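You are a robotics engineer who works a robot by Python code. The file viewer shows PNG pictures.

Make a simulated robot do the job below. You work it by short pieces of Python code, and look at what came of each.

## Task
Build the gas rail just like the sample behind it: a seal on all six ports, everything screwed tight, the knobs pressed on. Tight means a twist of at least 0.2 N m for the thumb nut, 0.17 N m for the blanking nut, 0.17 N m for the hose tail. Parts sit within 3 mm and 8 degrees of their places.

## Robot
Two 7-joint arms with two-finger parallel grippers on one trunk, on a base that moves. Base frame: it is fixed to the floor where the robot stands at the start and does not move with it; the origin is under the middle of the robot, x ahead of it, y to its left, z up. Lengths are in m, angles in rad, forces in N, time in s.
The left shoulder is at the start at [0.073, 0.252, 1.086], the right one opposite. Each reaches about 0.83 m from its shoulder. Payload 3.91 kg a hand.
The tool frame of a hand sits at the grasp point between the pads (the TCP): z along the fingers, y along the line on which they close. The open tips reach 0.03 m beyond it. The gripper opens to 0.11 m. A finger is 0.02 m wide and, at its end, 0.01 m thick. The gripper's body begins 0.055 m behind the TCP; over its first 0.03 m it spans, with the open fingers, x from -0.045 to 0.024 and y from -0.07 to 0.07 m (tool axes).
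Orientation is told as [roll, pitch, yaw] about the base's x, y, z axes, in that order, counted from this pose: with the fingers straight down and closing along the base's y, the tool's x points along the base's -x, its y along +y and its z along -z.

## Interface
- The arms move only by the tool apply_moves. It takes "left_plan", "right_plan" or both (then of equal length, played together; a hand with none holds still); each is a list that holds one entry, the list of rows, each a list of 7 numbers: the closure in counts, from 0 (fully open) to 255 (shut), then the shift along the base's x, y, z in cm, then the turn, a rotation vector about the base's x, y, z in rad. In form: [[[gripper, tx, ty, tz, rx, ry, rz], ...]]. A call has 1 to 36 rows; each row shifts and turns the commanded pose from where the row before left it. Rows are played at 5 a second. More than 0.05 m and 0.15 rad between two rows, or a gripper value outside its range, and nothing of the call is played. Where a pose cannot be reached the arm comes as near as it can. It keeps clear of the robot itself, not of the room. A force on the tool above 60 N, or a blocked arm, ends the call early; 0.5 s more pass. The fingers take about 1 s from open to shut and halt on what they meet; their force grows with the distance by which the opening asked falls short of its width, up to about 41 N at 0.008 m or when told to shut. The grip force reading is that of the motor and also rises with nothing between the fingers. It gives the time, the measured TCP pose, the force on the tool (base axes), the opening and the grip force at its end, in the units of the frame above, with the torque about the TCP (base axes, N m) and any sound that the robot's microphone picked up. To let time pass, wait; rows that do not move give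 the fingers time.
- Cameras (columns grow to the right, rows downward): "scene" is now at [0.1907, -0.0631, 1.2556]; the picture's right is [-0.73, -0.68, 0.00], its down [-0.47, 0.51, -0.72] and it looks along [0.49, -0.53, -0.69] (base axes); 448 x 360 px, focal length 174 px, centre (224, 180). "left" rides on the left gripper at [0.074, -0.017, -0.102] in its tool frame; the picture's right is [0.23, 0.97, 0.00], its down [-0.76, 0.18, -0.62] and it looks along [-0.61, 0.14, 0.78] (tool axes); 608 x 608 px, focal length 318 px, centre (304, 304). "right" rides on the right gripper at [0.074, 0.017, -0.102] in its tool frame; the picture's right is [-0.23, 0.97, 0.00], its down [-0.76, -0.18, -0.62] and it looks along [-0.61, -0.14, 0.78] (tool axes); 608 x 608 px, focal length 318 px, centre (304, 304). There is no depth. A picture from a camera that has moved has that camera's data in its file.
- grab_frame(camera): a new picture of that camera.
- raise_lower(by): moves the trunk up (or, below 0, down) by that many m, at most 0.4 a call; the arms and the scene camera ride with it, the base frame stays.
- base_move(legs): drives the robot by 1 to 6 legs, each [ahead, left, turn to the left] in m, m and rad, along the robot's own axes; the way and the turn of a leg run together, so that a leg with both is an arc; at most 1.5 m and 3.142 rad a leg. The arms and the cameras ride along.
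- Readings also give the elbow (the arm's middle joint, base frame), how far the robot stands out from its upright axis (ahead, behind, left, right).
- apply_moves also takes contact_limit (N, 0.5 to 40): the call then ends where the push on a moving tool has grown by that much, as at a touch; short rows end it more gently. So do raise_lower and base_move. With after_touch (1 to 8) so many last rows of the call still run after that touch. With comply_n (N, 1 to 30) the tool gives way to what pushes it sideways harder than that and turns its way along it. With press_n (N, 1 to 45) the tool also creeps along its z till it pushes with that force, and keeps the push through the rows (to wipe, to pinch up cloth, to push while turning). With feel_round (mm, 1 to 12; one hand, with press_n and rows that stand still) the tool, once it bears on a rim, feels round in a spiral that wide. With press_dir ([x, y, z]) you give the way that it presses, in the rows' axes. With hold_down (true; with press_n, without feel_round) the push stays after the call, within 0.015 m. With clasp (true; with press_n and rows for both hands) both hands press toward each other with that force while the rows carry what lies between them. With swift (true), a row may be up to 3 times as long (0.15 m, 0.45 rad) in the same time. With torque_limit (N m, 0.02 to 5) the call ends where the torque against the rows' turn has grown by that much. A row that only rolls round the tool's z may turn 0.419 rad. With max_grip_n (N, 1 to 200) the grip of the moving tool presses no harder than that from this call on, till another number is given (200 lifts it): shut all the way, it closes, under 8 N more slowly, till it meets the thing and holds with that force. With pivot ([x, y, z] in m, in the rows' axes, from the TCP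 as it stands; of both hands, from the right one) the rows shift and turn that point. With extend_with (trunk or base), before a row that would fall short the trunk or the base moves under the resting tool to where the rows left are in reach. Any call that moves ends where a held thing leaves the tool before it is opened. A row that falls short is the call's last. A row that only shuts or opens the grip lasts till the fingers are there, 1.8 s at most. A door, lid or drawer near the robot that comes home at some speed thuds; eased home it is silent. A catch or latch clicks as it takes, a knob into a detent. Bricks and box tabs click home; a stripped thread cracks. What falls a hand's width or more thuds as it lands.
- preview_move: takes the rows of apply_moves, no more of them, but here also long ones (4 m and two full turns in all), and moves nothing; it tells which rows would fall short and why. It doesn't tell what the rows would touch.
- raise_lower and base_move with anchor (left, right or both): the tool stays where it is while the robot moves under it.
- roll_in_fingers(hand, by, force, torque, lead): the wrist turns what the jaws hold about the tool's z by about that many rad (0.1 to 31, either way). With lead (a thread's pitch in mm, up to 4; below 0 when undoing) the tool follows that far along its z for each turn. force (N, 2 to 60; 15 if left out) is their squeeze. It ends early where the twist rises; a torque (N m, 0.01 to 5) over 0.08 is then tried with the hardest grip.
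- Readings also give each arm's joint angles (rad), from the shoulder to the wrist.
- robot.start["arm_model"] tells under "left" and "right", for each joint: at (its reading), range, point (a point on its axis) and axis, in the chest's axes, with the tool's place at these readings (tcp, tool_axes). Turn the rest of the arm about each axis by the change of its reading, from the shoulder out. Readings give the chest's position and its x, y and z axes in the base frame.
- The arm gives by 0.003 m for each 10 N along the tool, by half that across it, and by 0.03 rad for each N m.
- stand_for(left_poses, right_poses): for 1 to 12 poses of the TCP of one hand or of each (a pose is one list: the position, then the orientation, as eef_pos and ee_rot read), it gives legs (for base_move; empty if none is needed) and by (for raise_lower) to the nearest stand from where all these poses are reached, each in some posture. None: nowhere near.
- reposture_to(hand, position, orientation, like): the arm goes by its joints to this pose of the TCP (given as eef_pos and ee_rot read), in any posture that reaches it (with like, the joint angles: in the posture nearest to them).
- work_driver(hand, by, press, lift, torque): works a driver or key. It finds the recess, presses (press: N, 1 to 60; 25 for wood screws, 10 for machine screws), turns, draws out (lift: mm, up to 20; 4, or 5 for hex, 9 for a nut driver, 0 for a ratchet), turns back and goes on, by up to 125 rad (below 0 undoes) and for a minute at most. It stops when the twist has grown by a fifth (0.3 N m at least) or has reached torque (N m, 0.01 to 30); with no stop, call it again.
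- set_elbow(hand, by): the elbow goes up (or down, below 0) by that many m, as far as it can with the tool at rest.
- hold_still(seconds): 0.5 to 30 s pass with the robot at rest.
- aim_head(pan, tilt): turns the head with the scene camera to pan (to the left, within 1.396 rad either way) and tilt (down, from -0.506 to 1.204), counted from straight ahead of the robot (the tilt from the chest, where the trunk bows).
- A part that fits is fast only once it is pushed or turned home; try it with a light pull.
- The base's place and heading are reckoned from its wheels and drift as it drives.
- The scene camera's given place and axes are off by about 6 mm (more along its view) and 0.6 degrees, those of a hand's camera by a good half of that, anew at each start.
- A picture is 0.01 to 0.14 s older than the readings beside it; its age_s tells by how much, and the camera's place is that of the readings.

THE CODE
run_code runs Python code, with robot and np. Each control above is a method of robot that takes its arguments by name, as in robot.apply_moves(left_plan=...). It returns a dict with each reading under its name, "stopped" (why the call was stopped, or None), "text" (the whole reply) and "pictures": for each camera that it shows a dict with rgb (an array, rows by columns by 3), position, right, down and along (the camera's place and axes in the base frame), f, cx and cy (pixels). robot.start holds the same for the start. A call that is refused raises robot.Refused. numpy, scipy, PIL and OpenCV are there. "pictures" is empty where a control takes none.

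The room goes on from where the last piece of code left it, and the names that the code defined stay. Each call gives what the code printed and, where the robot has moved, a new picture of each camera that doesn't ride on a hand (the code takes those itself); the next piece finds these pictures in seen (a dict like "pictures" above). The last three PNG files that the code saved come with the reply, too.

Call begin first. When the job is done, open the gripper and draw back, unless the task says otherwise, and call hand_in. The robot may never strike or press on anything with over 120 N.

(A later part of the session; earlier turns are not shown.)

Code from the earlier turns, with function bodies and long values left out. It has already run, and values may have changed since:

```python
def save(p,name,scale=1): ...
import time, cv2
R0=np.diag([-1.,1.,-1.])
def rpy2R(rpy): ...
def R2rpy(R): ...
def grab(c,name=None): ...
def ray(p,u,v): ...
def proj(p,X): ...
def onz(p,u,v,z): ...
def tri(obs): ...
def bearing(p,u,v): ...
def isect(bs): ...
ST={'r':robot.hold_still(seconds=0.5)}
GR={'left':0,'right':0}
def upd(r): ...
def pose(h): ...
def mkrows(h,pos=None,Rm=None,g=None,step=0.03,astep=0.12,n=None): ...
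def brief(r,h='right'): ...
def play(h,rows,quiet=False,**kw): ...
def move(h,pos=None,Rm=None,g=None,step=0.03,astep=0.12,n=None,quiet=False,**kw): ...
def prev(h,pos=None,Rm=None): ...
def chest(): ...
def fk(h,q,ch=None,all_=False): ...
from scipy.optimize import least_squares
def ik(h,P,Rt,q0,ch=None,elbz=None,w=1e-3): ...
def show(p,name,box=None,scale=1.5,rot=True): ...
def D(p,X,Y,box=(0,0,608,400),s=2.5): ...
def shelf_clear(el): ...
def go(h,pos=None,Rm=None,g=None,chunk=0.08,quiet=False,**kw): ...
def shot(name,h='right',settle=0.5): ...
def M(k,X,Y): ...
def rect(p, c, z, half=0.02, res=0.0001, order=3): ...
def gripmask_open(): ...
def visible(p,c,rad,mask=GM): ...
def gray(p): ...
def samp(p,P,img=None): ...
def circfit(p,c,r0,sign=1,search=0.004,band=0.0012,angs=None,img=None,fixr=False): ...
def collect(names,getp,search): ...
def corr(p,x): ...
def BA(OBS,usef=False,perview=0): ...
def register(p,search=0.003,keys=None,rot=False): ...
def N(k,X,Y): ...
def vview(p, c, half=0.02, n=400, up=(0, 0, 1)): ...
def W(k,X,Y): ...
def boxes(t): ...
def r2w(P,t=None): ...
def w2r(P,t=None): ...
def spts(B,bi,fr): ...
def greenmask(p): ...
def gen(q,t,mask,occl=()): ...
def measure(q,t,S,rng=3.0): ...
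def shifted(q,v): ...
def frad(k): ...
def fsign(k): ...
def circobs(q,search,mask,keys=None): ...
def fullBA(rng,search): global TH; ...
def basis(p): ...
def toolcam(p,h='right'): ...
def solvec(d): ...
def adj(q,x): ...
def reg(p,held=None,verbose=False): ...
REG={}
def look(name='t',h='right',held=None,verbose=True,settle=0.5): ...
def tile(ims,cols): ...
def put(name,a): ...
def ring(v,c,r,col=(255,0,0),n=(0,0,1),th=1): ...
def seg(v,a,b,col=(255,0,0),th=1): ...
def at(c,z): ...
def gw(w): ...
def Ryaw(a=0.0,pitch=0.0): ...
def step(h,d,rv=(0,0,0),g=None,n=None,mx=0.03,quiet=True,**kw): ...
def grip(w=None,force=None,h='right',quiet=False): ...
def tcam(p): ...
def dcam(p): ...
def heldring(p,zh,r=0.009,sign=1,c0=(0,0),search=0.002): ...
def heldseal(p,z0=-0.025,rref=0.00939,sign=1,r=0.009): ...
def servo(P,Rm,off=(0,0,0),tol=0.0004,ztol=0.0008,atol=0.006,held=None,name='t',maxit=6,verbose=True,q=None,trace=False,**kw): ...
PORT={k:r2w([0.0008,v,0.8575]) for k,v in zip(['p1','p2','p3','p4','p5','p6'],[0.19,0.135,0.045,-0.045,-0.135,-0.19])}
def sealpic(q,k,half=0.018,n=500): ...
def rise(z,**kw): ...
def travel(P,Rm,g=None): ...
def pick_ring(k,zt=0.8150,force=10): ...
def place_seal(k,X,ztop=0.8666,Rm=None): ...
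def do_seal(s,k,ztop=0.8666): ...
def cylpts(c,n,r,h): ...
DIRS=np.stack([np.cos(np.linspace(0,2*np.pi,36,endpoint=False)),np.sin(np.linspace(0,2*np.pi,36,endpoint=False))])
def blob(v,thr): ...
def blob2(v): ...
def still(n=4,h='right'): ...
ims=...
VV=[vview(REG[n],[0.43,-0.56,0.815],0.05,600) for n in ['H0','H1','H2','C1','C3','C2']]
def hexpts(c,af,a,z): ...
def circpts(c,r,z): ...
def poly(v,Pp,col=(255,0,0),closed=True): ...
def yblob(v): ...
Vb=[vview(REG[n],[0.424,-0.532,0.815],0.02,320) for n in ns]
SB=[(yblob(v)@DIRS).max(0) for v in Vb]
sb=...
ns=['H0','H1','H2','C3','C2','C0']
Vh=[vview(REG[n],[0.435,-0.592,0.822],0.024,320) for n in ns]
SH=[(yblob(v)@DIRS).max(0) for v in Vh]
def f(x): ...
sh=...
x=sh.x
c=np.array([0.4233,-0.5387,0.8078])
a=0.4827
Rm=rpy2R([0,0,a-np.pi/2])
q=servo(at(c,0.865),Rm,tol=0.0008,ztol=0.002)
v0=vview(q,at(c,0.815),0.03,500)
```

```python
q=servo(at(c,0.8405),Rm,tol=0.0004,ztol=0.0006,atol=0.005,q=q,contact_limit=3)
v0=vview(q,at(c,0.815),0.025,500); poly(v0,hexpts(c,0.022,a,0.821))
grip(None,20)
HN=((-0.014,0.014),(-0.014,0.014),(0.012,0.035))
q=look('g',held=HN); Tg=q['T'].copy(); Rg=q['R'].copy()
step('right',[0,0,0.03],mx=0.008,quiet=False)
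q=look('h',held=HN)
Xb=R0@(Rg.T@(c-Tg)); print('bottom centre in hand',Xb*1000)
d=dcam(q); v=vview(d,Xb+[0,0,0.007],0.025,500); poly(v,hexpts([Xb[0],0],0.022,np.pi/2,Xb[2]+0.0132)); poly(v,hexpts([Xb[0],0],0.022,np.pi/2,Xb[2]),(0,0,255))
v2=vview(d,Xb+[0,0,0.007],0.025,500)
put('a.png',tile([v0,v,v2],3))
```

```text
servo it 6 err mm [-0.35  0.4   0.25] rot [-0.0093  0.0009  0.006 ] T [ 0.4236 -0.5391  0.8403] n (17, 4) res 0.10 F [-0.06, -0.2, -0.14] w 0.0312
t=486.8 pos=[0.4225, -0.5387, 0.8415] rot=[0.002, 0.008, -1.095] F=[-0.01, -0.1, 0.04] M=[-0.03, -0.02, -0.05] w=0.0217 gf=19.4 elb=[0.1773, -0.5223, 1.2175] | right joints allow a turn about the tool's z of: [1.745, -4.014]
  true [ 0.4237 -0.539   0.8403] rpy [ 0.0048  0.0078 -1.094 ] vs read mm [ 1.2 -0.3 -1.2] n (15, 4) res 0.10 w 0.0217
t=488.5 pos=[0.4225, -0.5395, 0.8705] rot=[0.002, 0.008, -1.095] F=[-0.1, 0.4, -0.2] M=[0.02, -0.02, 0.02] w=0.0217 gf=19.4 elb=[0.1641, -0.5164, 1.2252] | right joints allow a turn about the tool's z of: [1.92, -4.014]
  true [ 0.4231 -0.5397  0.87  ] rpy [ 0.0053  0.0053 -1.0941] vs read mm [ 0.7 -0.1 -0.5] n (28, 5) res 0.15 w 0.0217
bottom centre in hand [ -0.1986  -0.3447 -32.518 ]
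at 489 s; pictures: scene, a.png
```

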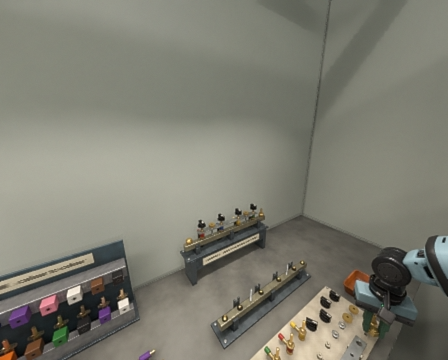

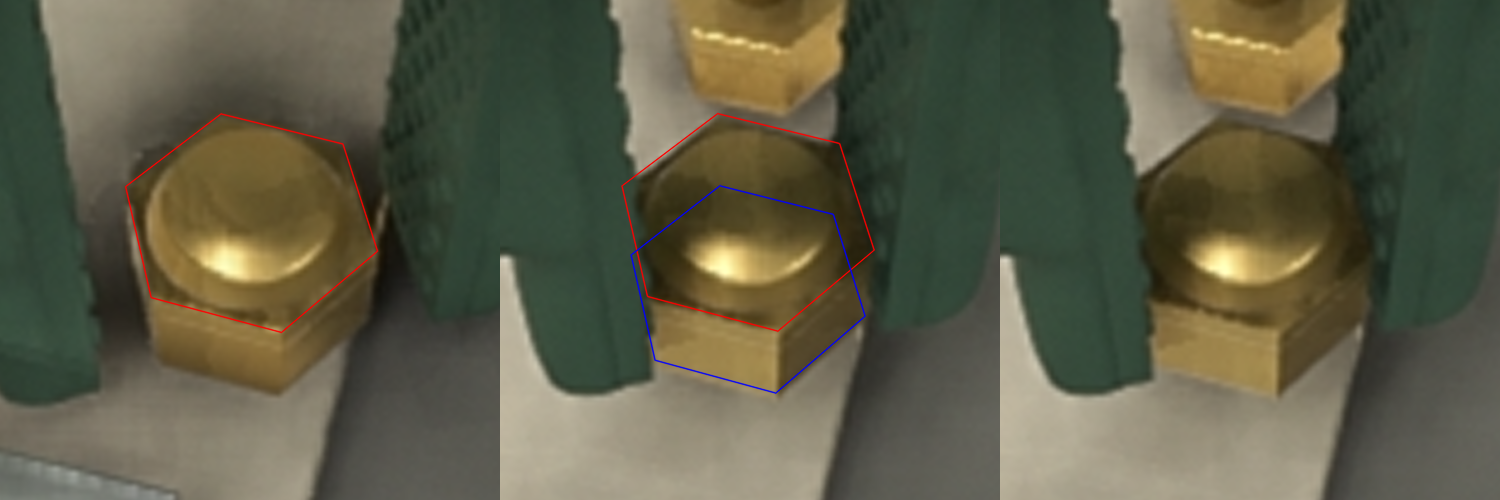

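```python
X=np.array([-0.0003,0,-0.0326]); P=PORT['p1']
rise(0.95); go('right',[0.52,-0.45,0.95],Ryaw(0),quiet=True,chunk=0.1); travel(P,Ryaw(0))
q=servo(at(P,0.885),Ryaw(0),off=R0@X,held=HN,tol=0.001,ztol=0.002)
q=servo(at(P,0.8715),Ryaw(0),off=R0@X,held=HN,q=q,tol=0.0003,atol=0.005,contact_limit=2)
v0=vview(q,at(P,0.875),0.025,500); ring(v0,at(P,0.8598),0.009)
r=step('right',[0,0,-0.010],n=12,contact_limit=3,quiet=False); F=still()
q=look('t',held=HN); print(F,'nut bottom z',(q['T']+q['R']@R0@X))
v1=vview(q,at(P,0.875),0.025,500)
put('a.png',tile([v0,v1],2))
```

```text
servo it 1 err mm [-0.68 -0.3  -0.16] rot [-0.0009 -0.0009 -0.0005] T [ 0.6724 -0.2168  0.9178] n (328, 3) res 0.11 F [0.08, -0.48, -0.4] w 0.0217
  servo it 6 err mm [ 0.22 -0.1   0.14] rot [-0.0016 -0.0005 -0.0004] T [ 0.6715 -0.2171  0.904 ] n (293, 3) res 0.13 F [0.08, -0.03, -0.93] w 0.0217
t=508.0 pos=[0.672, -0.2177, 0.898] rot=[0.002, -0.001, 0.003] F=[-0.1, 0.0, 0.5] M=[-0.02, -0.02, -0.05] w=0.0217 gf=19.2 elb=[0.4509, -0.4269, 1.0501] STOP:stopped in row 11 (right hand): the force on the tool changed by as much as was asked; the commanded pose now lies on the row's line, as far along as the tool got | right joints allow a turn about the tool's z of: [2.269, -3.84] | stopped in row 11 (right hand): the force on the tool changed by as much as was asked; the commanded pose now lies on the row's line, as far along as the tool got
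  true [ 0.6717 -0.2171  0.8965] rpy [-0.0009 -0.0011  0.0015] vs read mm [-0.3  0.7 -1.5] n (262, 2) res 0.12 w 0.0217
[ 3.22  0.51 -0.11] nut bottom z [ 0.6715 -0.2172  0.8639]
at 509 s; pictures: scene, a.png
```

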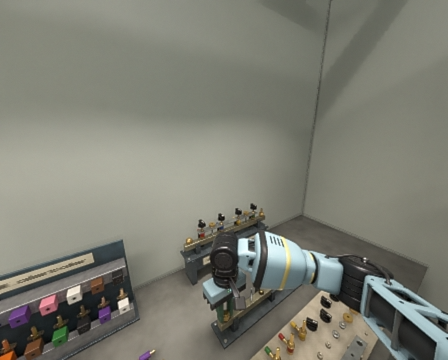

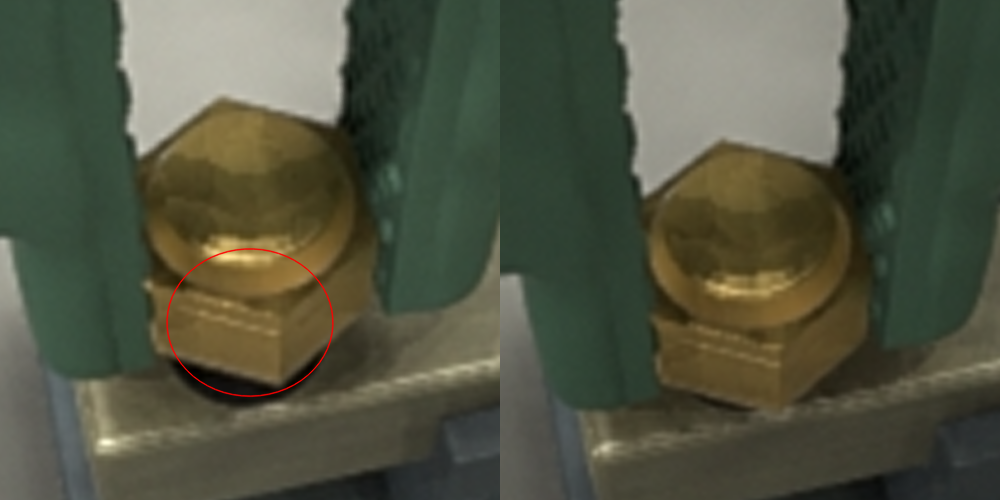

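```python
step('right',[0.0004,0,-0.0005]); print(still())
def turn(a,lead=0.0,rate=0.2,quiet=False,**kw):
    # a>0: clockwise seen from above
    n=int(np.ceil(abs(a)/rate)); return play('right',[[GR['right'],0,0,-lead*0.1*a/(2*np.pi)/n,0,0,-a/n]]*n,quiet=quiet,**kw)
r=turn(2*np.pi/3,press_n=4,torque_limit=0.15)
F=still(); q=look('t',held=HN); print(F,ST['r']['right_moment'])
put('a.png',vview(q,at(P,0.87),0.025,500)['rgb'])
```

```text
[ 1.55  1.87 -0.47]
t=513.3 pos=[0.6717, -0.2178, 0.8975] rot=[0.005, 0.002, -2.09] F=[0.3, 0.3, 2.7] M=[-0.02, 0.03, 0.0] w=0.0217 gf=19.8 elb=[0.4426, -0.4108, 1.0053] | right joints allow a turn about the tool's z of: [0.175, -5.934]
  true [ 0.6711 -0.218   0.8955] rpy [ 0.0024  0.0012 -2.0918] vs read mm [-0.6 -0.2 -2. ] n (183, 1) res 0.21 w 0.0217
[ 0.29 -0.01  2.75] [0.03, 0.0, 0.03]
at 515 s; pictures: scene, a.png
```

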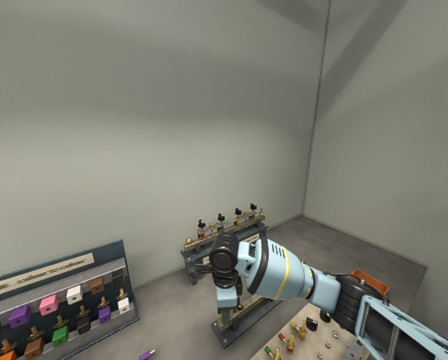

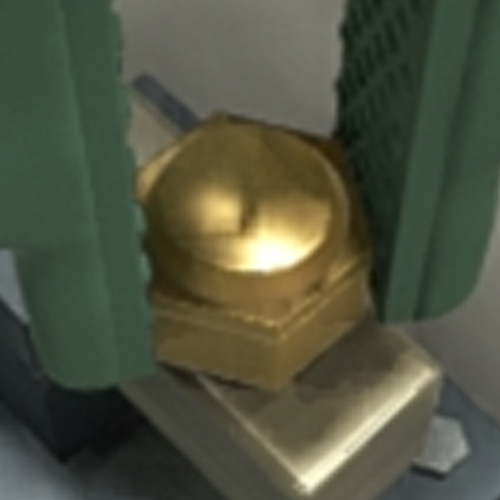

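```python
def yaw(): return float(ST['r']['right_ee_rot'][2])
def torque(n=8):
    M=[];F=[]
    for i in range(n):
        r=play('right',[[GR['right'],0,0,0,0,0,0]],quiet=True); M.append(r['right_moment']);F.append(r['right_force'])
    return np.mean(M,0),np.mean(F,0)
def regrip(P,back,z,wopen=0.032,force=10,held=HN):
    y0=yaw(); grip(wopen,quiet=True)
    turn(-back,rate=0.35,quiet=True)
    q=servo(at(P,z),rpy2R([0,0,y0+back]),held=held,tol=0.0005,ztol=0.001,atol=0.01,maxit=4)
    r=grip(None,force,quiet=True); print('  regrip w',r['right_grip_width'],'F',r['right_mean force'],'M',r['right_moment'])
    return q
q=regrip(P,np.pi,0.8958)
ims=[vview(q,at(P,0.868),0.022,450)]
r=turn(np.pi,rate=0.1,press_n=3,torque_limit=0.1)
q=look('t',held=HN); print(torque())
ims.append(vview(q,at(P,0.868),0.022,450)); put('a.png',tile(ims,2))
```

```text
servo it 0 err mm [-0.24 -0.04  0.68] rot [ 0.0003 -0.0008  0.0015] T [ 0.6717 -0.2171  0.8951] n (170, 3) res 0.18 F [-0.07, 0.27, 0.2] w 0.0315
  regrip w 0.0217 F [-0.36, -0.07, -0.19] M [-0.03, 0.02, 0.01]
t=526.7 pos=[0.6723, -0.2181, 0.8937] rot=[0.003, 0.002, -2.094] F=[0.0, -0.1, 2.7] M=[0.04, 0.01, 0.03] w=0.0217 gf=9.1 elb=[0.4392, -0.4102, 0.9938] | right joints allow a turn about the tool's z of: [0.175, -5.934]
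  true [ 0.671  -0.2179  0.8937] rpy [ 0.0027  0.0056 -2.0962] vs read mm [-1.3  0.2 -0. ] n (181, 1) res 0.27 w 0.0217
(array([0.005 , 0.0075, 0.02  ]), array([ 0.7125, -0.1375,  3.1   ]))
at 530 s; pictures: scene, a.png
```

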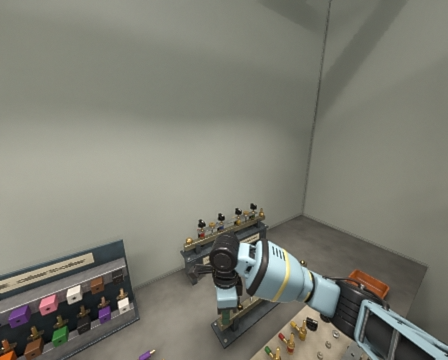

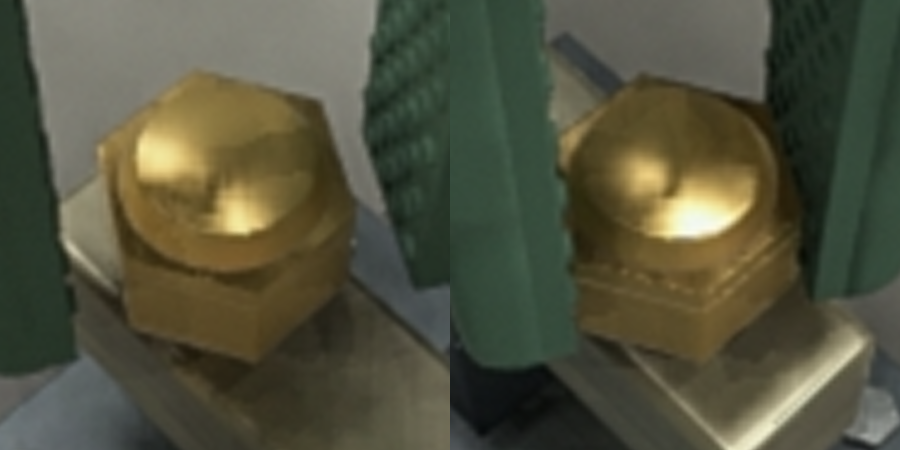

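```python
def elbow_up(zmin=1.03,to=1.09):
    e=ST['r']['right_elbow'][2]
    if e<zmin: r=upd(robot.set_elbow(hand='right',by=float(to-e))); print('  elbow ->',r['right_elbow'])
grip(0.034,quiet=True); turn(-np.pi/2,rate=0.35,quiet=True); elbow_up()
q=regrip(P,np.pi/2,0.8942)
ims=[vview(q,at(P,0.868),0.022,450)]
r=turn(np.pi,rate=0.1,press_n=3,torque_limit=0.1)
q=look('t',held=HN); print(torque())
ims.append(vview(q,at(P,0.868),0.022,450)); put('a.png',tile(ims,2))
```

```text
servo it 1 err mm [-0.16  0.31  0.14] rot [0.0003 0.0002 0.0064] T [ 0.6716 -0.2174  0.8941] n (167, 3) res 0.19 F [0.04, -0.11, -0.15] w 0.0318
  regrip w 0.022 F [-0.54, 0.16, -0.01] M [0.02, 0.0, 0.02]
t=544.2 pos=[0.6727, -0.2175, 0.8935] rot=[0.002, 0.002, -2.084] F=[0.1, 1.1, 3.8] M=[0.04, 0.01, 0.03] w=0.0220 gf=8.4 elb=[0.4414, -0.4014, 0.9899] | right joints allow a turn about the tool's z of: [0.175, -5.934]
  true [ 0.6713 -0.2175  0.8929] rpy [ 0.0022  0.0025 -2.0897] vs read mm [-1.4 -0.  -0.6] n (182, 1) res 0.27 w 0.022
(array([ 0.0275, -0.0062,  0.0087]), array([0.875 , 0.425 , 3.0875]))
at 547 s; pictures: scene, a.png
```

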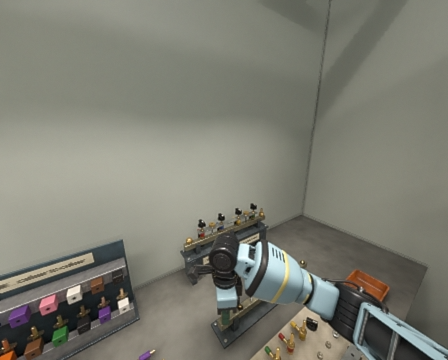

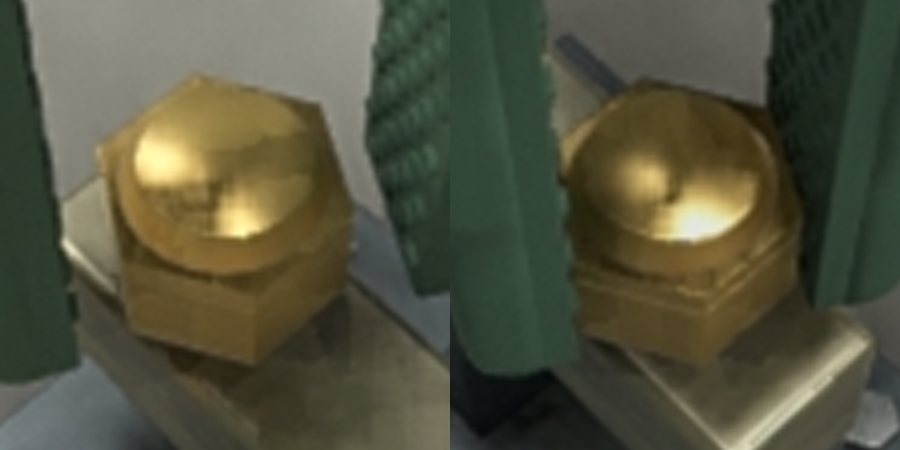

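```python
ims=[]
for i in range(4):
    z=q['T'][2]+0.0005
    q=regrip(P,np.pi,z)
    v=vview(q,at(P,0.868),0.022,450); poly(v,hexpts(P,0.022,q['e'][2]+np.pi/2,0.860),(0,0,255)); ims.append(v)
    r=turn(np.pi,rate=0.1,press_n=3,torque_limit=0.1)
    q=look('t',held=HN); print(torque())
    if r['stopped']: break
put('a.png',tile(ims,4))
```

```text
servo it 1 err mm [-0.16 -0.35  0.8 ] rot [ 0.0013 -0.0012 -0.0049] T [ 0.6716 -0.2168  0.8926] n (170, 3) res 0.20 F [0.13, -0.04, 0.22] w 0.0317
  regrip w 0.0217 F [0.14, 0.18, -0.06] M [0.01, -0.05, -0.02]
t=560.7 pos=[0.6724, -0.2201, 0.8916] rot=[-0.002, 0.0, -2.082] F=[1.2, -0.2, 1.7] M=[0.03, 0.04, -0.01] w=0.0216 gf=8.0 elb=[0.442, -0.4036, 0.9953] | right joints allow a turn about the tool's z of: [0.175, -5.934]
  true [ 0.6711 -0.2181  0.8913] rpy [-0.0004  0.0006 -2.0842] vs read mm [-1.3  2.  -0.3] n (182, 0) res 0.25 w 0.0216
(array([-0.0113, -0.0012,  0.0075]), array([ 0.0125, -0.625 ,  2.6875]))
  servo it 1 err mm [-0.08  0.44  0.38] rot [-0.0002 -0.0011  0.0021] T [ 0.6715 -0.2176  0.8915] n (163, 3) res 0.23 F [0.0, 0.1, -0.13] w 0.0318
  regrip w 0.0217 F [-0.31, 0.2, 0.12] M [0.01, 0.06, -0.01]
t=576.9 pos=[0.6719, -0.2175, 0.8917] rot=[0.0, 0.001, -2.078] F=[2.5, 2.3, 3.3] M=[0.01, 0.02, 0.07] w=0.0217 gf=8.0 elb=[0.4396, -0.3997, 0.9863] | right joints allow a turn about the tool's z of: [0.175, -5.934]
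  true [ 0.6707 -0.2173  0.8916] rpy [ 0.0125  0.008  -2.0835] vs read mm [-1.2  0.2 -0.1] n (184, 1) res 0.24 w 0.0217
(array([0.0075, 0.0012, 0.0212]), array([0.6375, 0.5   , 2.8875]))
  servo it 2 err mm [0.41 0.06 0.12] rot [ 0.0028 -0.0012 -0.0039] T [ 0.671  -0.2172  0.892 ] n (168, 3) res 0.19 F [-0.19, 0.33, -0.38] w 0.0318
  regrip w 0.0218 F [0.42, -0.02, -0.1] M [-0.03, -0.01, -0.01]
t=593.8 pos=[0.6722, -0.2191, 0.8901] rot=[0.001, 0.0, -2.078] F=[0.3, -0.8, 2.3] M=[0.03, 0.02, 0.05] w=0.0218 gf=8.2 elb=[0.4377, -0.4021, 0.9902] | right joints allow a turn about the tool's z of: [0.175, -5.934]
  true [ 0.6711 -0.2179  0.8904] rpy [ 0.0005  0.0021 -2.0799] vs read mm [-1.1  1.2  0.3] n (180, 1) res 0.30 w 0.0218
(array([ 0.0187, -0.0138,  0.0288]), array([ 0.575 , -0.3625,  3.075 ]))
  servo it 4 err mm [ 0.63 -0.01 -0.61] rot [ 0.0031 -0.0007 -0.0031] T [ 0.6708 -0.2171  0.8915] n (155, 3) res 0.19 F [0.32, -0.04, -0.01] w 0.0317
  regrip w 0.0219 F [-0.37, -0.03, 0.09] M [-0.02, 0.04, 0.02]
t=606.6 pos=[0.672, -0.2198, 0.8913] rot=[0.001, 0.002, 0.906] F=[-0.5, 0.1, -0.5] M=[0.01, 0.04, -0.04] w=0.0219 gf=8.3 elb=[0.4495, -0.4298, 1.0548] STOP:stopped in row 3 (right hand): the torque grew by the amount asked; the commanded pose is now the measured one | right joints allow a turn about the tool's z of: [3.142, -2.967] | stopped in row 3 (right hand): the torque grew by the amount asked; the commanded pose is now the measured one
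  true [ 0.6711 -0.2175  0.8915] rpy [-0.0006  0.0005  0.9062] vs read mm [-0.9  2.3  0.2] n (168, 3) res 0.21 w 0.0219
(array([-0.005 ,  0.005 , -0.0063]), array([ 0.0875, -0.325 ,  0.2375]))
at 610 s; pictures: scene, a.png
```

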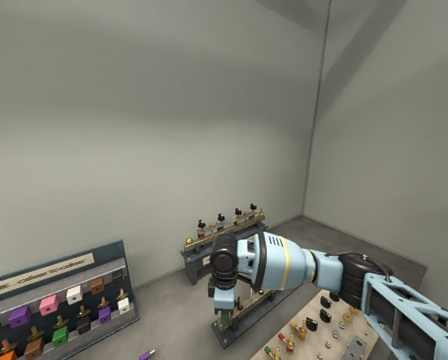

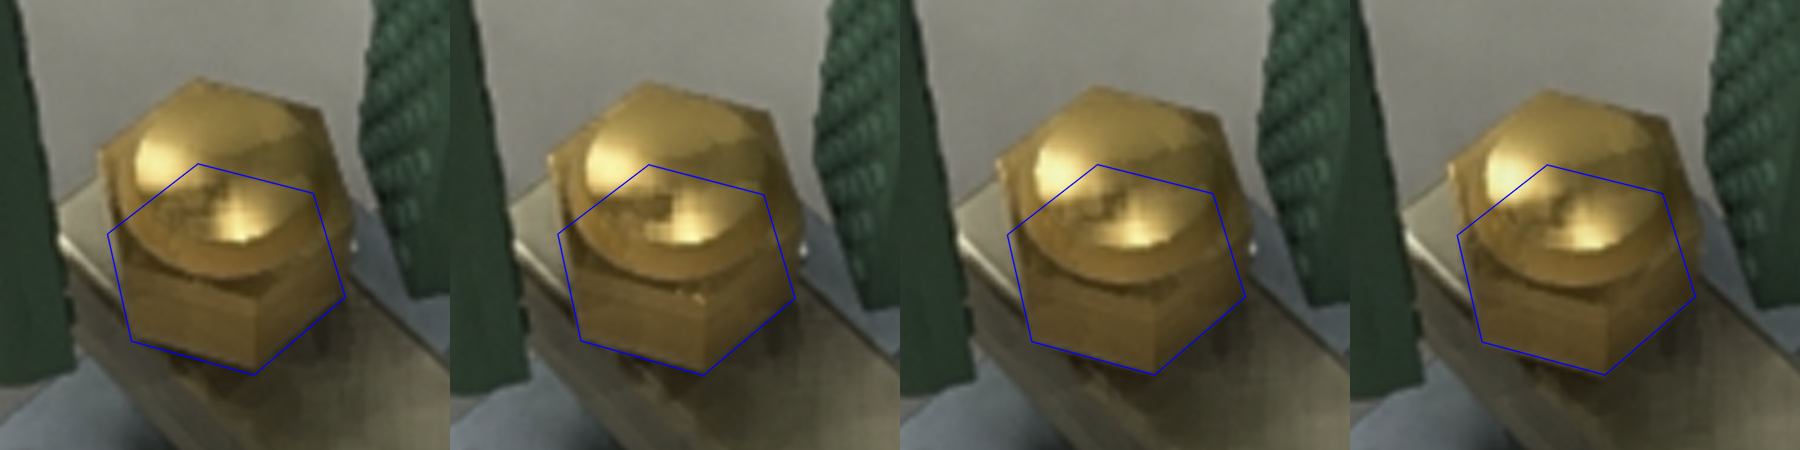

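```python
r=grip(None,30,quiet=True); print(r['right_grip_width'],r['right_grip_force'])
def creep(target,da=0.03,nmax=20,n=5):
    for i in range(nmax):
        turn(da,quiet=True); M,F=torque(n); txt=[l for l in ST['r']['text'].split('\n') if 'sound' in l.lower() or 'crack' in l.lower()]
        print('  yaw %.3f Mz %.3f'%(yaw(),M[2]),'M',M[:2],'F',np.round(F,1),'w',ST['r']['right_grip_width'],txt or '')
        if M[2]>target: return True
    return False
creep(0.15,0.03,12)
```

```text
0.0213 24.3
  yaw 0.872 Mz 0.048 M [-0.012 -0.016] F [-2.5  1.5  0.1] w 0.0213 
  yaw 0.847 Mz 0.026 M [-0.004  0.01 ] F [-0.1  0.1 -0.2] w 0.0213 
  yaw 0.813 Mz 0.046 M [ 0.002 -0.014] F [-2.4  1.6 -0.2] w 0.0213 
  yaw 0.787 Mz 0.022 M [ 0.014 -0.016] F [-2.7  1.4  0.5] w 0.0213 
  yaw 0.755 Mz 0.036 M [ 0.01  -0.016] F [ 0.  -0.3  0.2] w 0.0213 
  yaw 0.723 Mz 0.060 M [-0.004  0.002] F [ 0.1 -0.3  0.2] w 0.0213 
  yaw 0.695 Mz 0.060 M [ 0.01  -0.002] F [-0.  -0.3 -0.2] w 0.0213 
  yaw 0.661 Mz 0.054 M [-0.004  0.002] F [ 0.1  0.  -0.2] w 0.0213 
  yaw 0.635 Mz 0.072 M [-0.022 -0.008] F [-0.2 -0.3  0.6] w 0.0213 
  yaw 0.606 Mz 0.074 M [-0.002  0.016] F [ 0.1 -0.   0. ] w 0.0213 
  yaw 0.572 Mz 0.048 M [ 0.002 -0.   ] F [ 0.  -0.1  0.1] w 0.0213 
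  yaw 0.547 Mz 0.050 M [0.016 0.006] F [0.2 0.4 0.4] w 0.0213
at 634 s; pictures: scene
```

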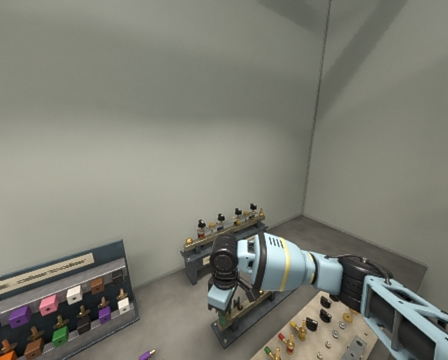

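```python
creep(0.2,0.08,25,6)
```

```text
yaw 0.465 Mz 0.053 M [0.005  0.0017] F [ 0.   0.1 -0.2] w 0.0213 
  yaw 0.385 Mz 0.062 M [ 0.005  -0.0083] F [ 0.4  0.2 -0.2] w 0.0213 
  yaw 0.305 Mz 0.062 M [-0.0017 -0.0017] F [-0.   0.4  0.2] w 0.0213 
  yaw 0.225 Mz 0.087 M [-0.0017  0.0067] F [ 0.2 -0.4  0.3] w 0.0214 
  yaw 0.142 Mz 0.065 M [ 0.01 -0.01] F [-0.1 -0.1 -0.2] w 0.0217 
  yaw 0.068 Mz 0.097 M [0.0083 0.0333] F [-2.5  1.6 -0.1] w 0.0217 
  yaw -0.014 Mz 0.105 M [0.01   0.0033] F [-2.4  1.3 -0.2] w 0.0217 
  yaw -0.093 Mz 0.110 M [0.0683 0.01  ] F [-2.4  1.4 -0.2] w 0.0217 
  yaw -0.177 Mz 0.108 M [0.0317 0.005 ] F [-2.9  1.4  0. ] w 0.0217 
  yaw -0.252 Mz 0.125 M [0.0067 0.0117] F [-1.2  3.3  0.1] w 0.0217 
  yaw -0.332 Mz 0.130 M [-0.0067  0.0183] F [-3.   1.6  0.2] w 0.0217 
  yaw -0.415 Mz 0.127 M [0.0317 0.0033] F [-3.2  1.4  0.1] w 0.0217 
  yaw -0.495 Mz 0.177 M [0.0133 0.0883] F [-2.1  2.2 -0.1] w 0.0218 
  yaw -0.573 Mz 0.152 M [-0.0183 -0.0083] F [ 0.4 -0.  -0.2] w 0.0221 
  yaw -0.650 Mz 0.122 M [ 0.015  -0.0033] F [ 0.7 -0.   0.1] w 0.0225 
  yaw -0.735 Mz 0.143 M [-0.005  -0.0283] F [-0.1 -0.2  0.1] w 0.023 
  yaw -0.816 Mz 0.097 M [-0.0033  0.0033] F [0.1 0.4 0.1] w 0.0239 
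  yaw -0.889 Mz 0.137 M [ 0.0383 -0.0233] F [1.2 2.6 0.3] w 0.0241 
  yaw -0.970 Mz 0.128 M [ 0.09   -0.0667] F [1.3 2.6 0.2] w 0.0242 
  yaw -1.049 Mz 0.128 M [ 0.0533 -0.0817] F [-0.4 -0.1 -0.2] w 0.0243 
  yaw -1.133 Mz 0.092 M [-0.03    0.0333] F [2.8 2.6 0.3] w 0.0247 
  yaw -1.211 Mz 0.090 M [ 0.0233 -0.0167] F [ 2.1  1.6 -0.1] w 0.0247 
  yaw -1.293 Mz 0.013 M [ 0.0817 -0.1433] F [2.2 1.7 0.2] w 0.0243 
  yaw -1.377 Mz 0.005 M [-0.0283  0.0067] F [-0.1 -0.6  0. ] w 0.0239 
  yaw -1.458 Mz -0.033 M [ 0.02   -0.0283] F [-0.3 -0.4 -0.5] w 0.0234
at 693 s; pictures: scene
```

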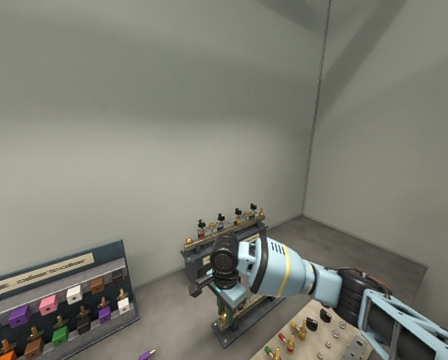

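```python
grip(0.032,200,quiet=True)
turn(yaw()-0.0,rate=0.3,quiet=True)
q=servo(at(P,0.893),Ryaw(0),held=HN,tol=0.0005,atol=0.01)
def hexangle(q,P,z0,z1,af=0.022):
    # flats' normal angle (mod 60 deg) from edge strength along the outline
    best=[]
    img=q['rgb'].astype(np.float32); g=cv2.GaussianBlur(img,(0,0),0.7)
    gx=cv2.Sobel(g,cv2.CV_32F,1,0)/8; gy=cv2.Sobel(g,cv2.CV_32F,0,1)/8
    for a in np.radians(np.arange(0,60,0.5)):
        sc=0
        for z,near in ((z0,True),(z1,False)):
            H=hexpts(P,af,a,z)
            for i in range(6):
                A,B=H[i],H[(i+1)%6]; mid=(A+B)/2; nrm=mid[:2]-P[:2]
                facing=nrm@(q['position'][:2]-mid[:2])>0
                if facing!=near: continue
                uv=proj(q,A+(B-A)*np.linspace(0.1,0.9,12)[:,None]); t=uv[-1]-uv[0]; t/=np.linalg.norm(t)
                U=(uv[None]-.5).astype(np.float32)
                d=cv2.remap(gx,U[...,0],U[...,1],cv2.INTER_LINEAR)*-t[1]+cv2.remap(gy,U[...,0],U[...,1],cv2.INTER_LINEAR)*t[0]
                sc+=np.sqrt(np.linalg.norm(d[0],axis=1)).mean()
        best.append((sc,a))
    return max(best)[1]
a=hexangle(q,P,0.8598,0.873); print(np.degrees(a))
v=vview(q,at(P,0.868),0.022,600); v2=vview(q,at(P,0.868),0.022,600); poly(v,hexpts(P,0.022,a,0.8598),(0,0,255)); poly(v,hexpts(P,0.022,a,0.873))
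put('a.png',tile([v,v2],2))
```

```text
servo it 2 err mm [ 0.3   0.1  -0.01] rot [-0.0005 -0.0019  0.0001] T [ 0.6711 -0.2172  0.893 ] n (238, 2) res 0.12 F [0.14, -0.12, 0.14] w 0.0325
55.5
at 698 s; pictures: scene, a.png
```

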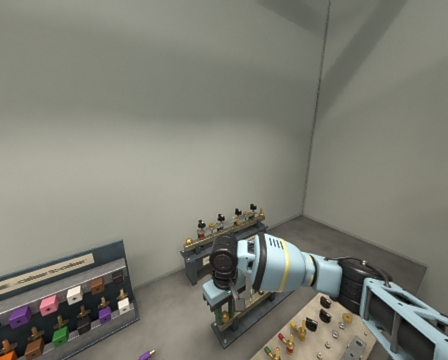

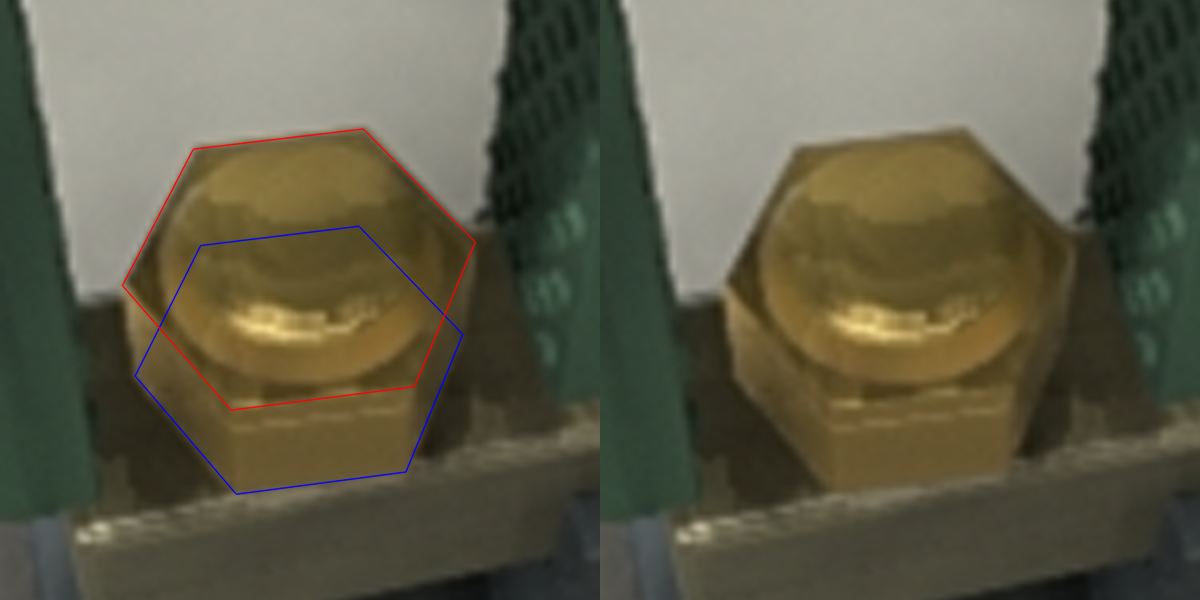

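```python
y1=a+np.pi/3-np.pi/2+np.pi/3
turn(yaw()-y1,rate=0.3,quiet=True)
q=servo(at(P,0.8898),rpy2R([0,0,y1]),held=HN,tol=0.0004,ztol=0.0006,atol=0.008,contact_limit=4)
r=grip(None,200); 
def tighten(target,da=0.2,nmax=8,wmax=0.0228,rate=0.1):
    for i in range(nmax):
        r=turn(da,rate=rate,quiet=True); m0=r['right_moment'][2]; t0=r['text']; M,F=torque(4)
        known=('clock','left','right','trunk travel','robot x','stands out','chest ','head pan')
        txt=[l for l in t0.split('\n') if not l.startswith(known)]
        print('  yaw %.3f Mz first %.2f mean %.3f'%(yaw(),m0,M[2]),'F',np.round(F,1),'w',ST['r']['right_grip_width'],'gf',ST['r']['right_grip_force'],txt or '')
        if M[2]>target: return True
        if ST['r']['right_grip_width']>wmax: return False
    return False
tighten(0.24)
```

```text
servo it 1 err mm [-0.27  0.11  0.41] rot [ 0.0016 -0.0009  0.003 ] T [ 0.6717 -0.2172  0.8894] n (166, 2) res 0.19 F [-0.21, -0.09, -0.05] w 0.0325
t=702.4 pos=[0.6719, -0.2194, 0.8887] rot=[0.002, 0.002, 1.49] F=[-0.56, -0.26, 0.23] M=[0.04, 0.0, 0.0] w=0.0213 gf=41.3 elb=[0.4508, -0.4339, 1.0606] | right joints allow a turn about the tool's z of: [3.665, -2.269]
  yaw 1.291 Mz first 0.51 mean 0.198 F [ 0.6 -0.   0.2] w 0.0213 gf 41.0 
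  yaw 1.089 Mz first 0.49 mean 0.200 F [1.8 2.  0.1] w 0.0214 gf 41.2 
  yaw 0.894 Mz first 0.55 mean 0.232 F [ 1.8  2.2 -0.1] w 0.0214 gf 41.2 
  yaw 0.695 Mz first 0.65 mean 0.290 F [2.  2.7 0. ] w 0.0215 gf 40.8
at 710 s; pictures: scene
```

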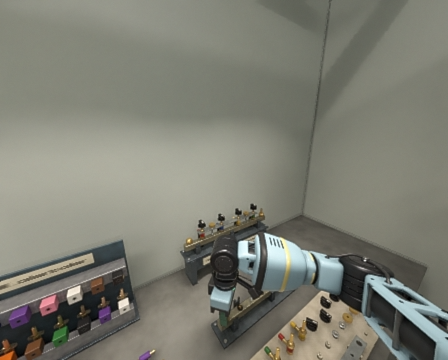

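```python
LOG=[]
def upd(r):
    if 'right_eef_pos' in r or 'left_eef_pos' in r:
        old={k:v for k,v in ST['r'].items() if k.endswith('mean force')}
        ST['r']={**ST['r'],**r}
    known=('clock','left','right','trunk travel','robot x','stands out','chest ','head pan','stopped in row')
    ex=[l for l in r['text'].split('\n') if l.strip() and not l.startswith(known)]
    if ex: LOG.append((r.get('clock'),ex)); print('  NOTE',r.get('clock'),ex)
    return r
for i in range(3): print(torque(5))
print(sorted(ST['r'].keys()))
grip(0.034)
q=look('t',held=HN); a=hexangle(q,P,0.8596,0.8728); print(np.degrees(a))
rise(0.94); go('right',[0.66,-0.23,0.95],Ryaw(0),g=gw(0.08),quiet=True)
q=look('t'); put('a.png',vview(q,at(P,0.868),0.025,600)['rgb'])
```

```text
(array([-0.044, -0.02 ,  0.196]), array([1.66, 2.9 , 0.2 ]))
(array([-0.076, -0.028,  0.178]), array([1.98, 3.14, 0.02]))
(array([-0.078, -0.022,  0.168]), array([ 1.88,  2.76, -0.2 ]))
['chest axes', 'chest position', 'clock', 'head pan, tilt', "left joints allow a turn about the tool's z of", 'left_ee_rot', 'left_eef_pos', 'left_elbow', 'left_force', 'left_grip_force', 'left_grip_width', 'left_joint angles', 'left_mean force', 'left_moment', 'pictures', 'right hand out of reach, approached as far as the arm can', "right joints allow a turn about the tool's z of", 'right_ee_rot', 'right_eef_pos', 'right_elbow', 'right_force', 'right_grip_force', 'right_grip_width', 'right_joint angles', 'right_mean force', 'right_moment', 'robot x, y, heading', 'stands out', 'stopped', 'stopped in row 1 (right hand)', 'stopped in row 11 (right hand)', 'stopped in row 13 (right hand)', 'stopped in row 3 (right hand)', 'stopped in row 5 (right hand)', 'stopped in row 6 (right hand)', 'stopped in row 7 (right hand)', 'text', 'trunk travel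 left (down, up)']
t=715.6 pos=[0.6721, -0.2179, 0.89] rot=[0.0, -0.001, 0.685] F=[0.29, 0.58, 0.1] M=[-0.02, -0.01, 0.0] w=0.0334 gf=0.0 elb=[0.4504, -0.4309, 1.0494] | right joints allow a turn about the tool's z of: [2.967, -3.142]
  true [ 0.6704 -0.2171  0.8895] rpy [ 0.0012 -0.002   0.6875] vs read mm [-1.8  0.6 -0.6] n (194, 3) res 0.19 w 0.0334
11.0
  true [ 0.6604 -0.2275  0.9502] rpy [0.0057 0.0039 0.0091] vs read mm [ 0.   0.7 -0.1] n (421, 4) res 0.13 w 0.0796
at 720 s; pictures: scene, a.png
```

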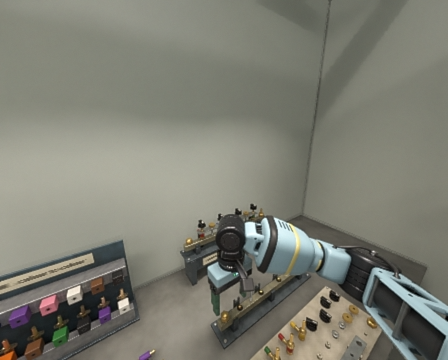

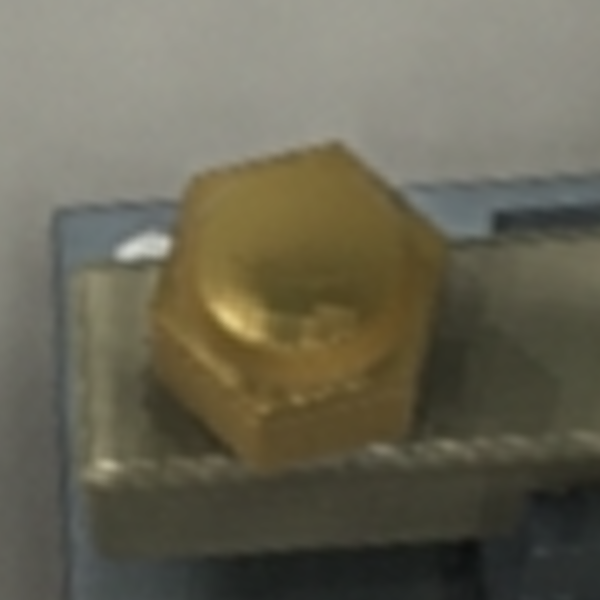

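```python
c=np.array([0.4350,-0.5935,0.8078]); a=0.5205+np.pi/3; Rm=rpy2R([0,0,a-np.pi/2])
go('right',[0.55,-0.45,0.95],Rm,g=gw(0.030),quiet=True,chunk=0.1)
go('right',at(c,0.92),Rm,g=gw(0.030),quiet=True,chunk=0.06)
q=servo(at(c,0.885),Rm,tol=0.0008,ztol=0.002)
v0=vview(q,at(c,0.82),0.03,500); poly(v0,hexpts(c,0.022,a,0.821)); ring(v0,at(c,0.8442),0.0045)
put('a.png',v0['rgb']); print(ST['r']['right_elbow'])
```

```text
servo it 2 err mm [-0.14  0.33 -0.22] rot [-0.0033  0.0029  0.0028] T [ 0.4351 -0.5938  0.8852] n (47, 6) res 0.12 F [0.17, 0.31, -0.14] w 0.0293
[0.1706, -0.5199, 1.219]
at 730 s; pictures: scene, a.png
```

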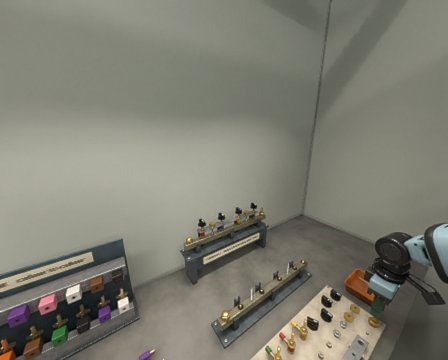

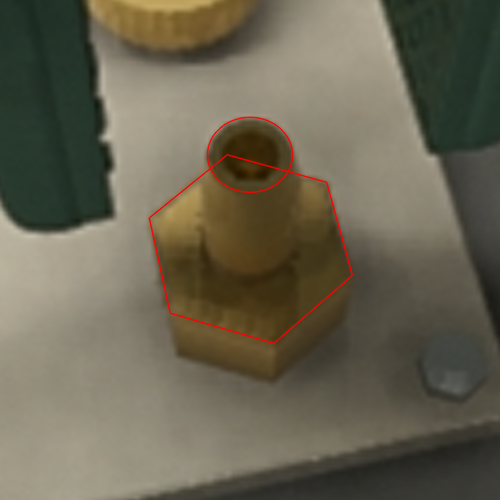

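```python
q=servo(at(c,0.855),Rm,tol=0.0008,ztol=0.002,q=q,contact_limit=3)
q=servo(at(c,0.8418),Rm,tol=0.0004,ztol=0.0006,atol=0.006,q=q,contact_limit=3)
grip(None,20)
HT=((-0.014,0.014),(-0.014,0.014),(-0.006,0.036))
q=look('g',held=HT); Tg=q['T'].copy(); Rg=q['R'].copy()
step('right',[0,0,0.03],mx=0.006,quiet=False)
q=look('h',held=HT)
Xb=R0@(Rg.T@(c-Tg)); print('bottom centre in hand',Xb*1000)
d=dcam(q); v=vview(d,Xb+[0,0,0.015],0.028,600); poly(v,hexpts([Xb[0],0],0.022,np.pi/2,Xb[2]+0.0132)); poly(v,hexpts([Xb[0],0],0.022,np.pi/2,Xb[2]),(0,0,255)); ring(v,[Xb[0],0,Xb[2]+0.0365],0.0045)
v2=vview(d,Xb+[0,0,0.015],0.028,600)
put('a.png',tile([v,v2],2))
```

```text
servo it 2 err mm [ 0.22 -0.49 -0.15] rot [ 0.0012 -0.0025 -0.0036] T [ 0.4348 -0.593   0.8551] n (36, 5) res 0.19 F [-0.33, -0.38, -0.07] w 0.0293
  servo it 6 err mm [-0.5  -0.35 -0.14] rot [ 0.0023 -0.0035  0.0055] T [ 0.4355 -0.5932  0.8419] n (33, 1) res 0.18 F [0.04, 0.06, 0.17] w 0.0293
t=740.6 pos=[0.4339, -0.5943, 0.8429] rot=[0.004, -0.005, -0.007] F=[0.21, -0.06, 0.08] M=[0.0, -0.05, -0.03] w=0.0216 gf=19.1 elb=[0.1831, -0.5219, 1.2027] | right joints allow a turn about the tool's z of: [3.142, -2.793]
  true [ 0.4347 -0.593   0.842 ] rpy [ 0.0042 -0.0041 -0.0097] vs read mm [ 0.8  1.3 -0.9] n (35, 1) res 0.22 w 0.0216
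t=742.4 pos=[0.4331, -0.5935, 0.8714] rot=[0.004, -0.003, -0.007] F=[-1.4, 0.6, -1.2] M=[0.0, 0.01, -0.01] w=0.0216 gf=18.9 elb=[0.1725, -0.5207, 1.2145] | right joints allow a turn about the tool's z of: [3.142, -2.793]
  true [ 0.434  -0.5939  0.8719] rpy [ 0.0032 -0.0005 -0.0081] vs read mm [ 0.8 -0.5  1. ] n (36, 4) res 0.11 w 0.0216
bottom centre in hand [  0.1265  -0.6836 -34.1998]
at 743 s; pictures: scene, a.png
```

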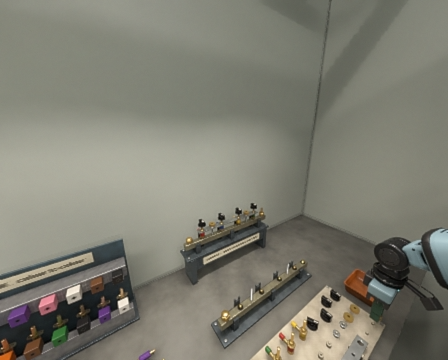

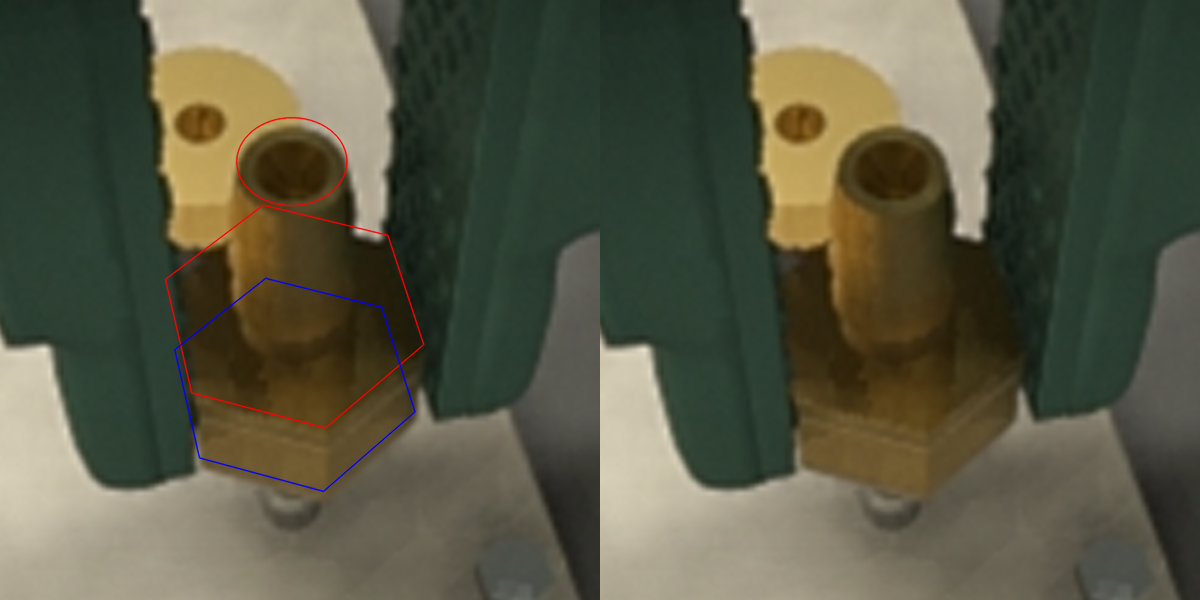

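```python
X=np.array([-0.0005,0,-0.0342]); P=PORT['p6']
rise(0.94); go('right',at(P,0.94),Ryaw(0),quiet=True,chunk=0.1)
q=servo(at(P,0.885),Ryaw(0),off=R0@X,held=HT,tol=0.001,ztol=0.002)
q=servo(at(P,0.8715),Ryaw(0),off=R0@X,held=HT,q=q,tol=0.0003,atol=0.006,contact_limit=2)
v0=vview(q,at(P,0.878),0.028,500); ring(v0,at(P,0.8598),0.009)
r=step('right',[0,0,-0.010],n=12,contact_limit=3,quiet=False); F=still()
q=look('t',held=HT); print(F,'nut bottom z',(q['T']+q['R']@R0@X))
v1=vview(q,at(P,0.878),0.028,500)
put('a.png',tile([v0,v1],2))
```

```text
servo it 1 err mm [-0.51 -0.01  0.5 ] rot [0.0019 0.0032 0.0027] T [ 0.673  -0.597   0.9187] n (241, 2) res 0.14 F [-0.06, -0.25, -0.7] w 0.0216
  servo it 2 err mm [-0.1   0.24  0.05] rot [0.0002 0.0029 0.0021] T [ 0.6726 -0.5974  0.9057] n (225, 2) res 0.17 F [0.03, 0.47, -0.55] w 0.0216
t=754.9 pos=[0.6714, -0.5981, 0.8984] rot=[-0.001, -0.004, -0.001] F=[-0.2, -0.1, 0.1] M=[0.03, 0.07, 0.0] w=0.0216 gf=19.5 elb=[0.3834, -0.4946, 1.0915] STOP:stopped in row 11 (right hand): the force on the tool changed by as much as was asked; the commanded pose now lies on the row's line, as far along as the tool got | right joints allow a turn about the tool's z of: [3.316, -2.618] | stopped in row 11 (right hand): the force on the tool changed by as much as was asked; the commanded pose now lies on the row's line, as far along as the tool got
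  true [ 0.6727 -0.5972  0.8982] rpy [-0.0002 -0.0023 -0.001 ] vs read mm [ 1.3  0.9 -0.2] n (222, 2) res 0.15 w 0.0216
[-0.08 -0.25  0.18] nut bottom z [ 0.6722 -0.5972  0.864 ]
at 756 s; pictures: scene, a.png
```

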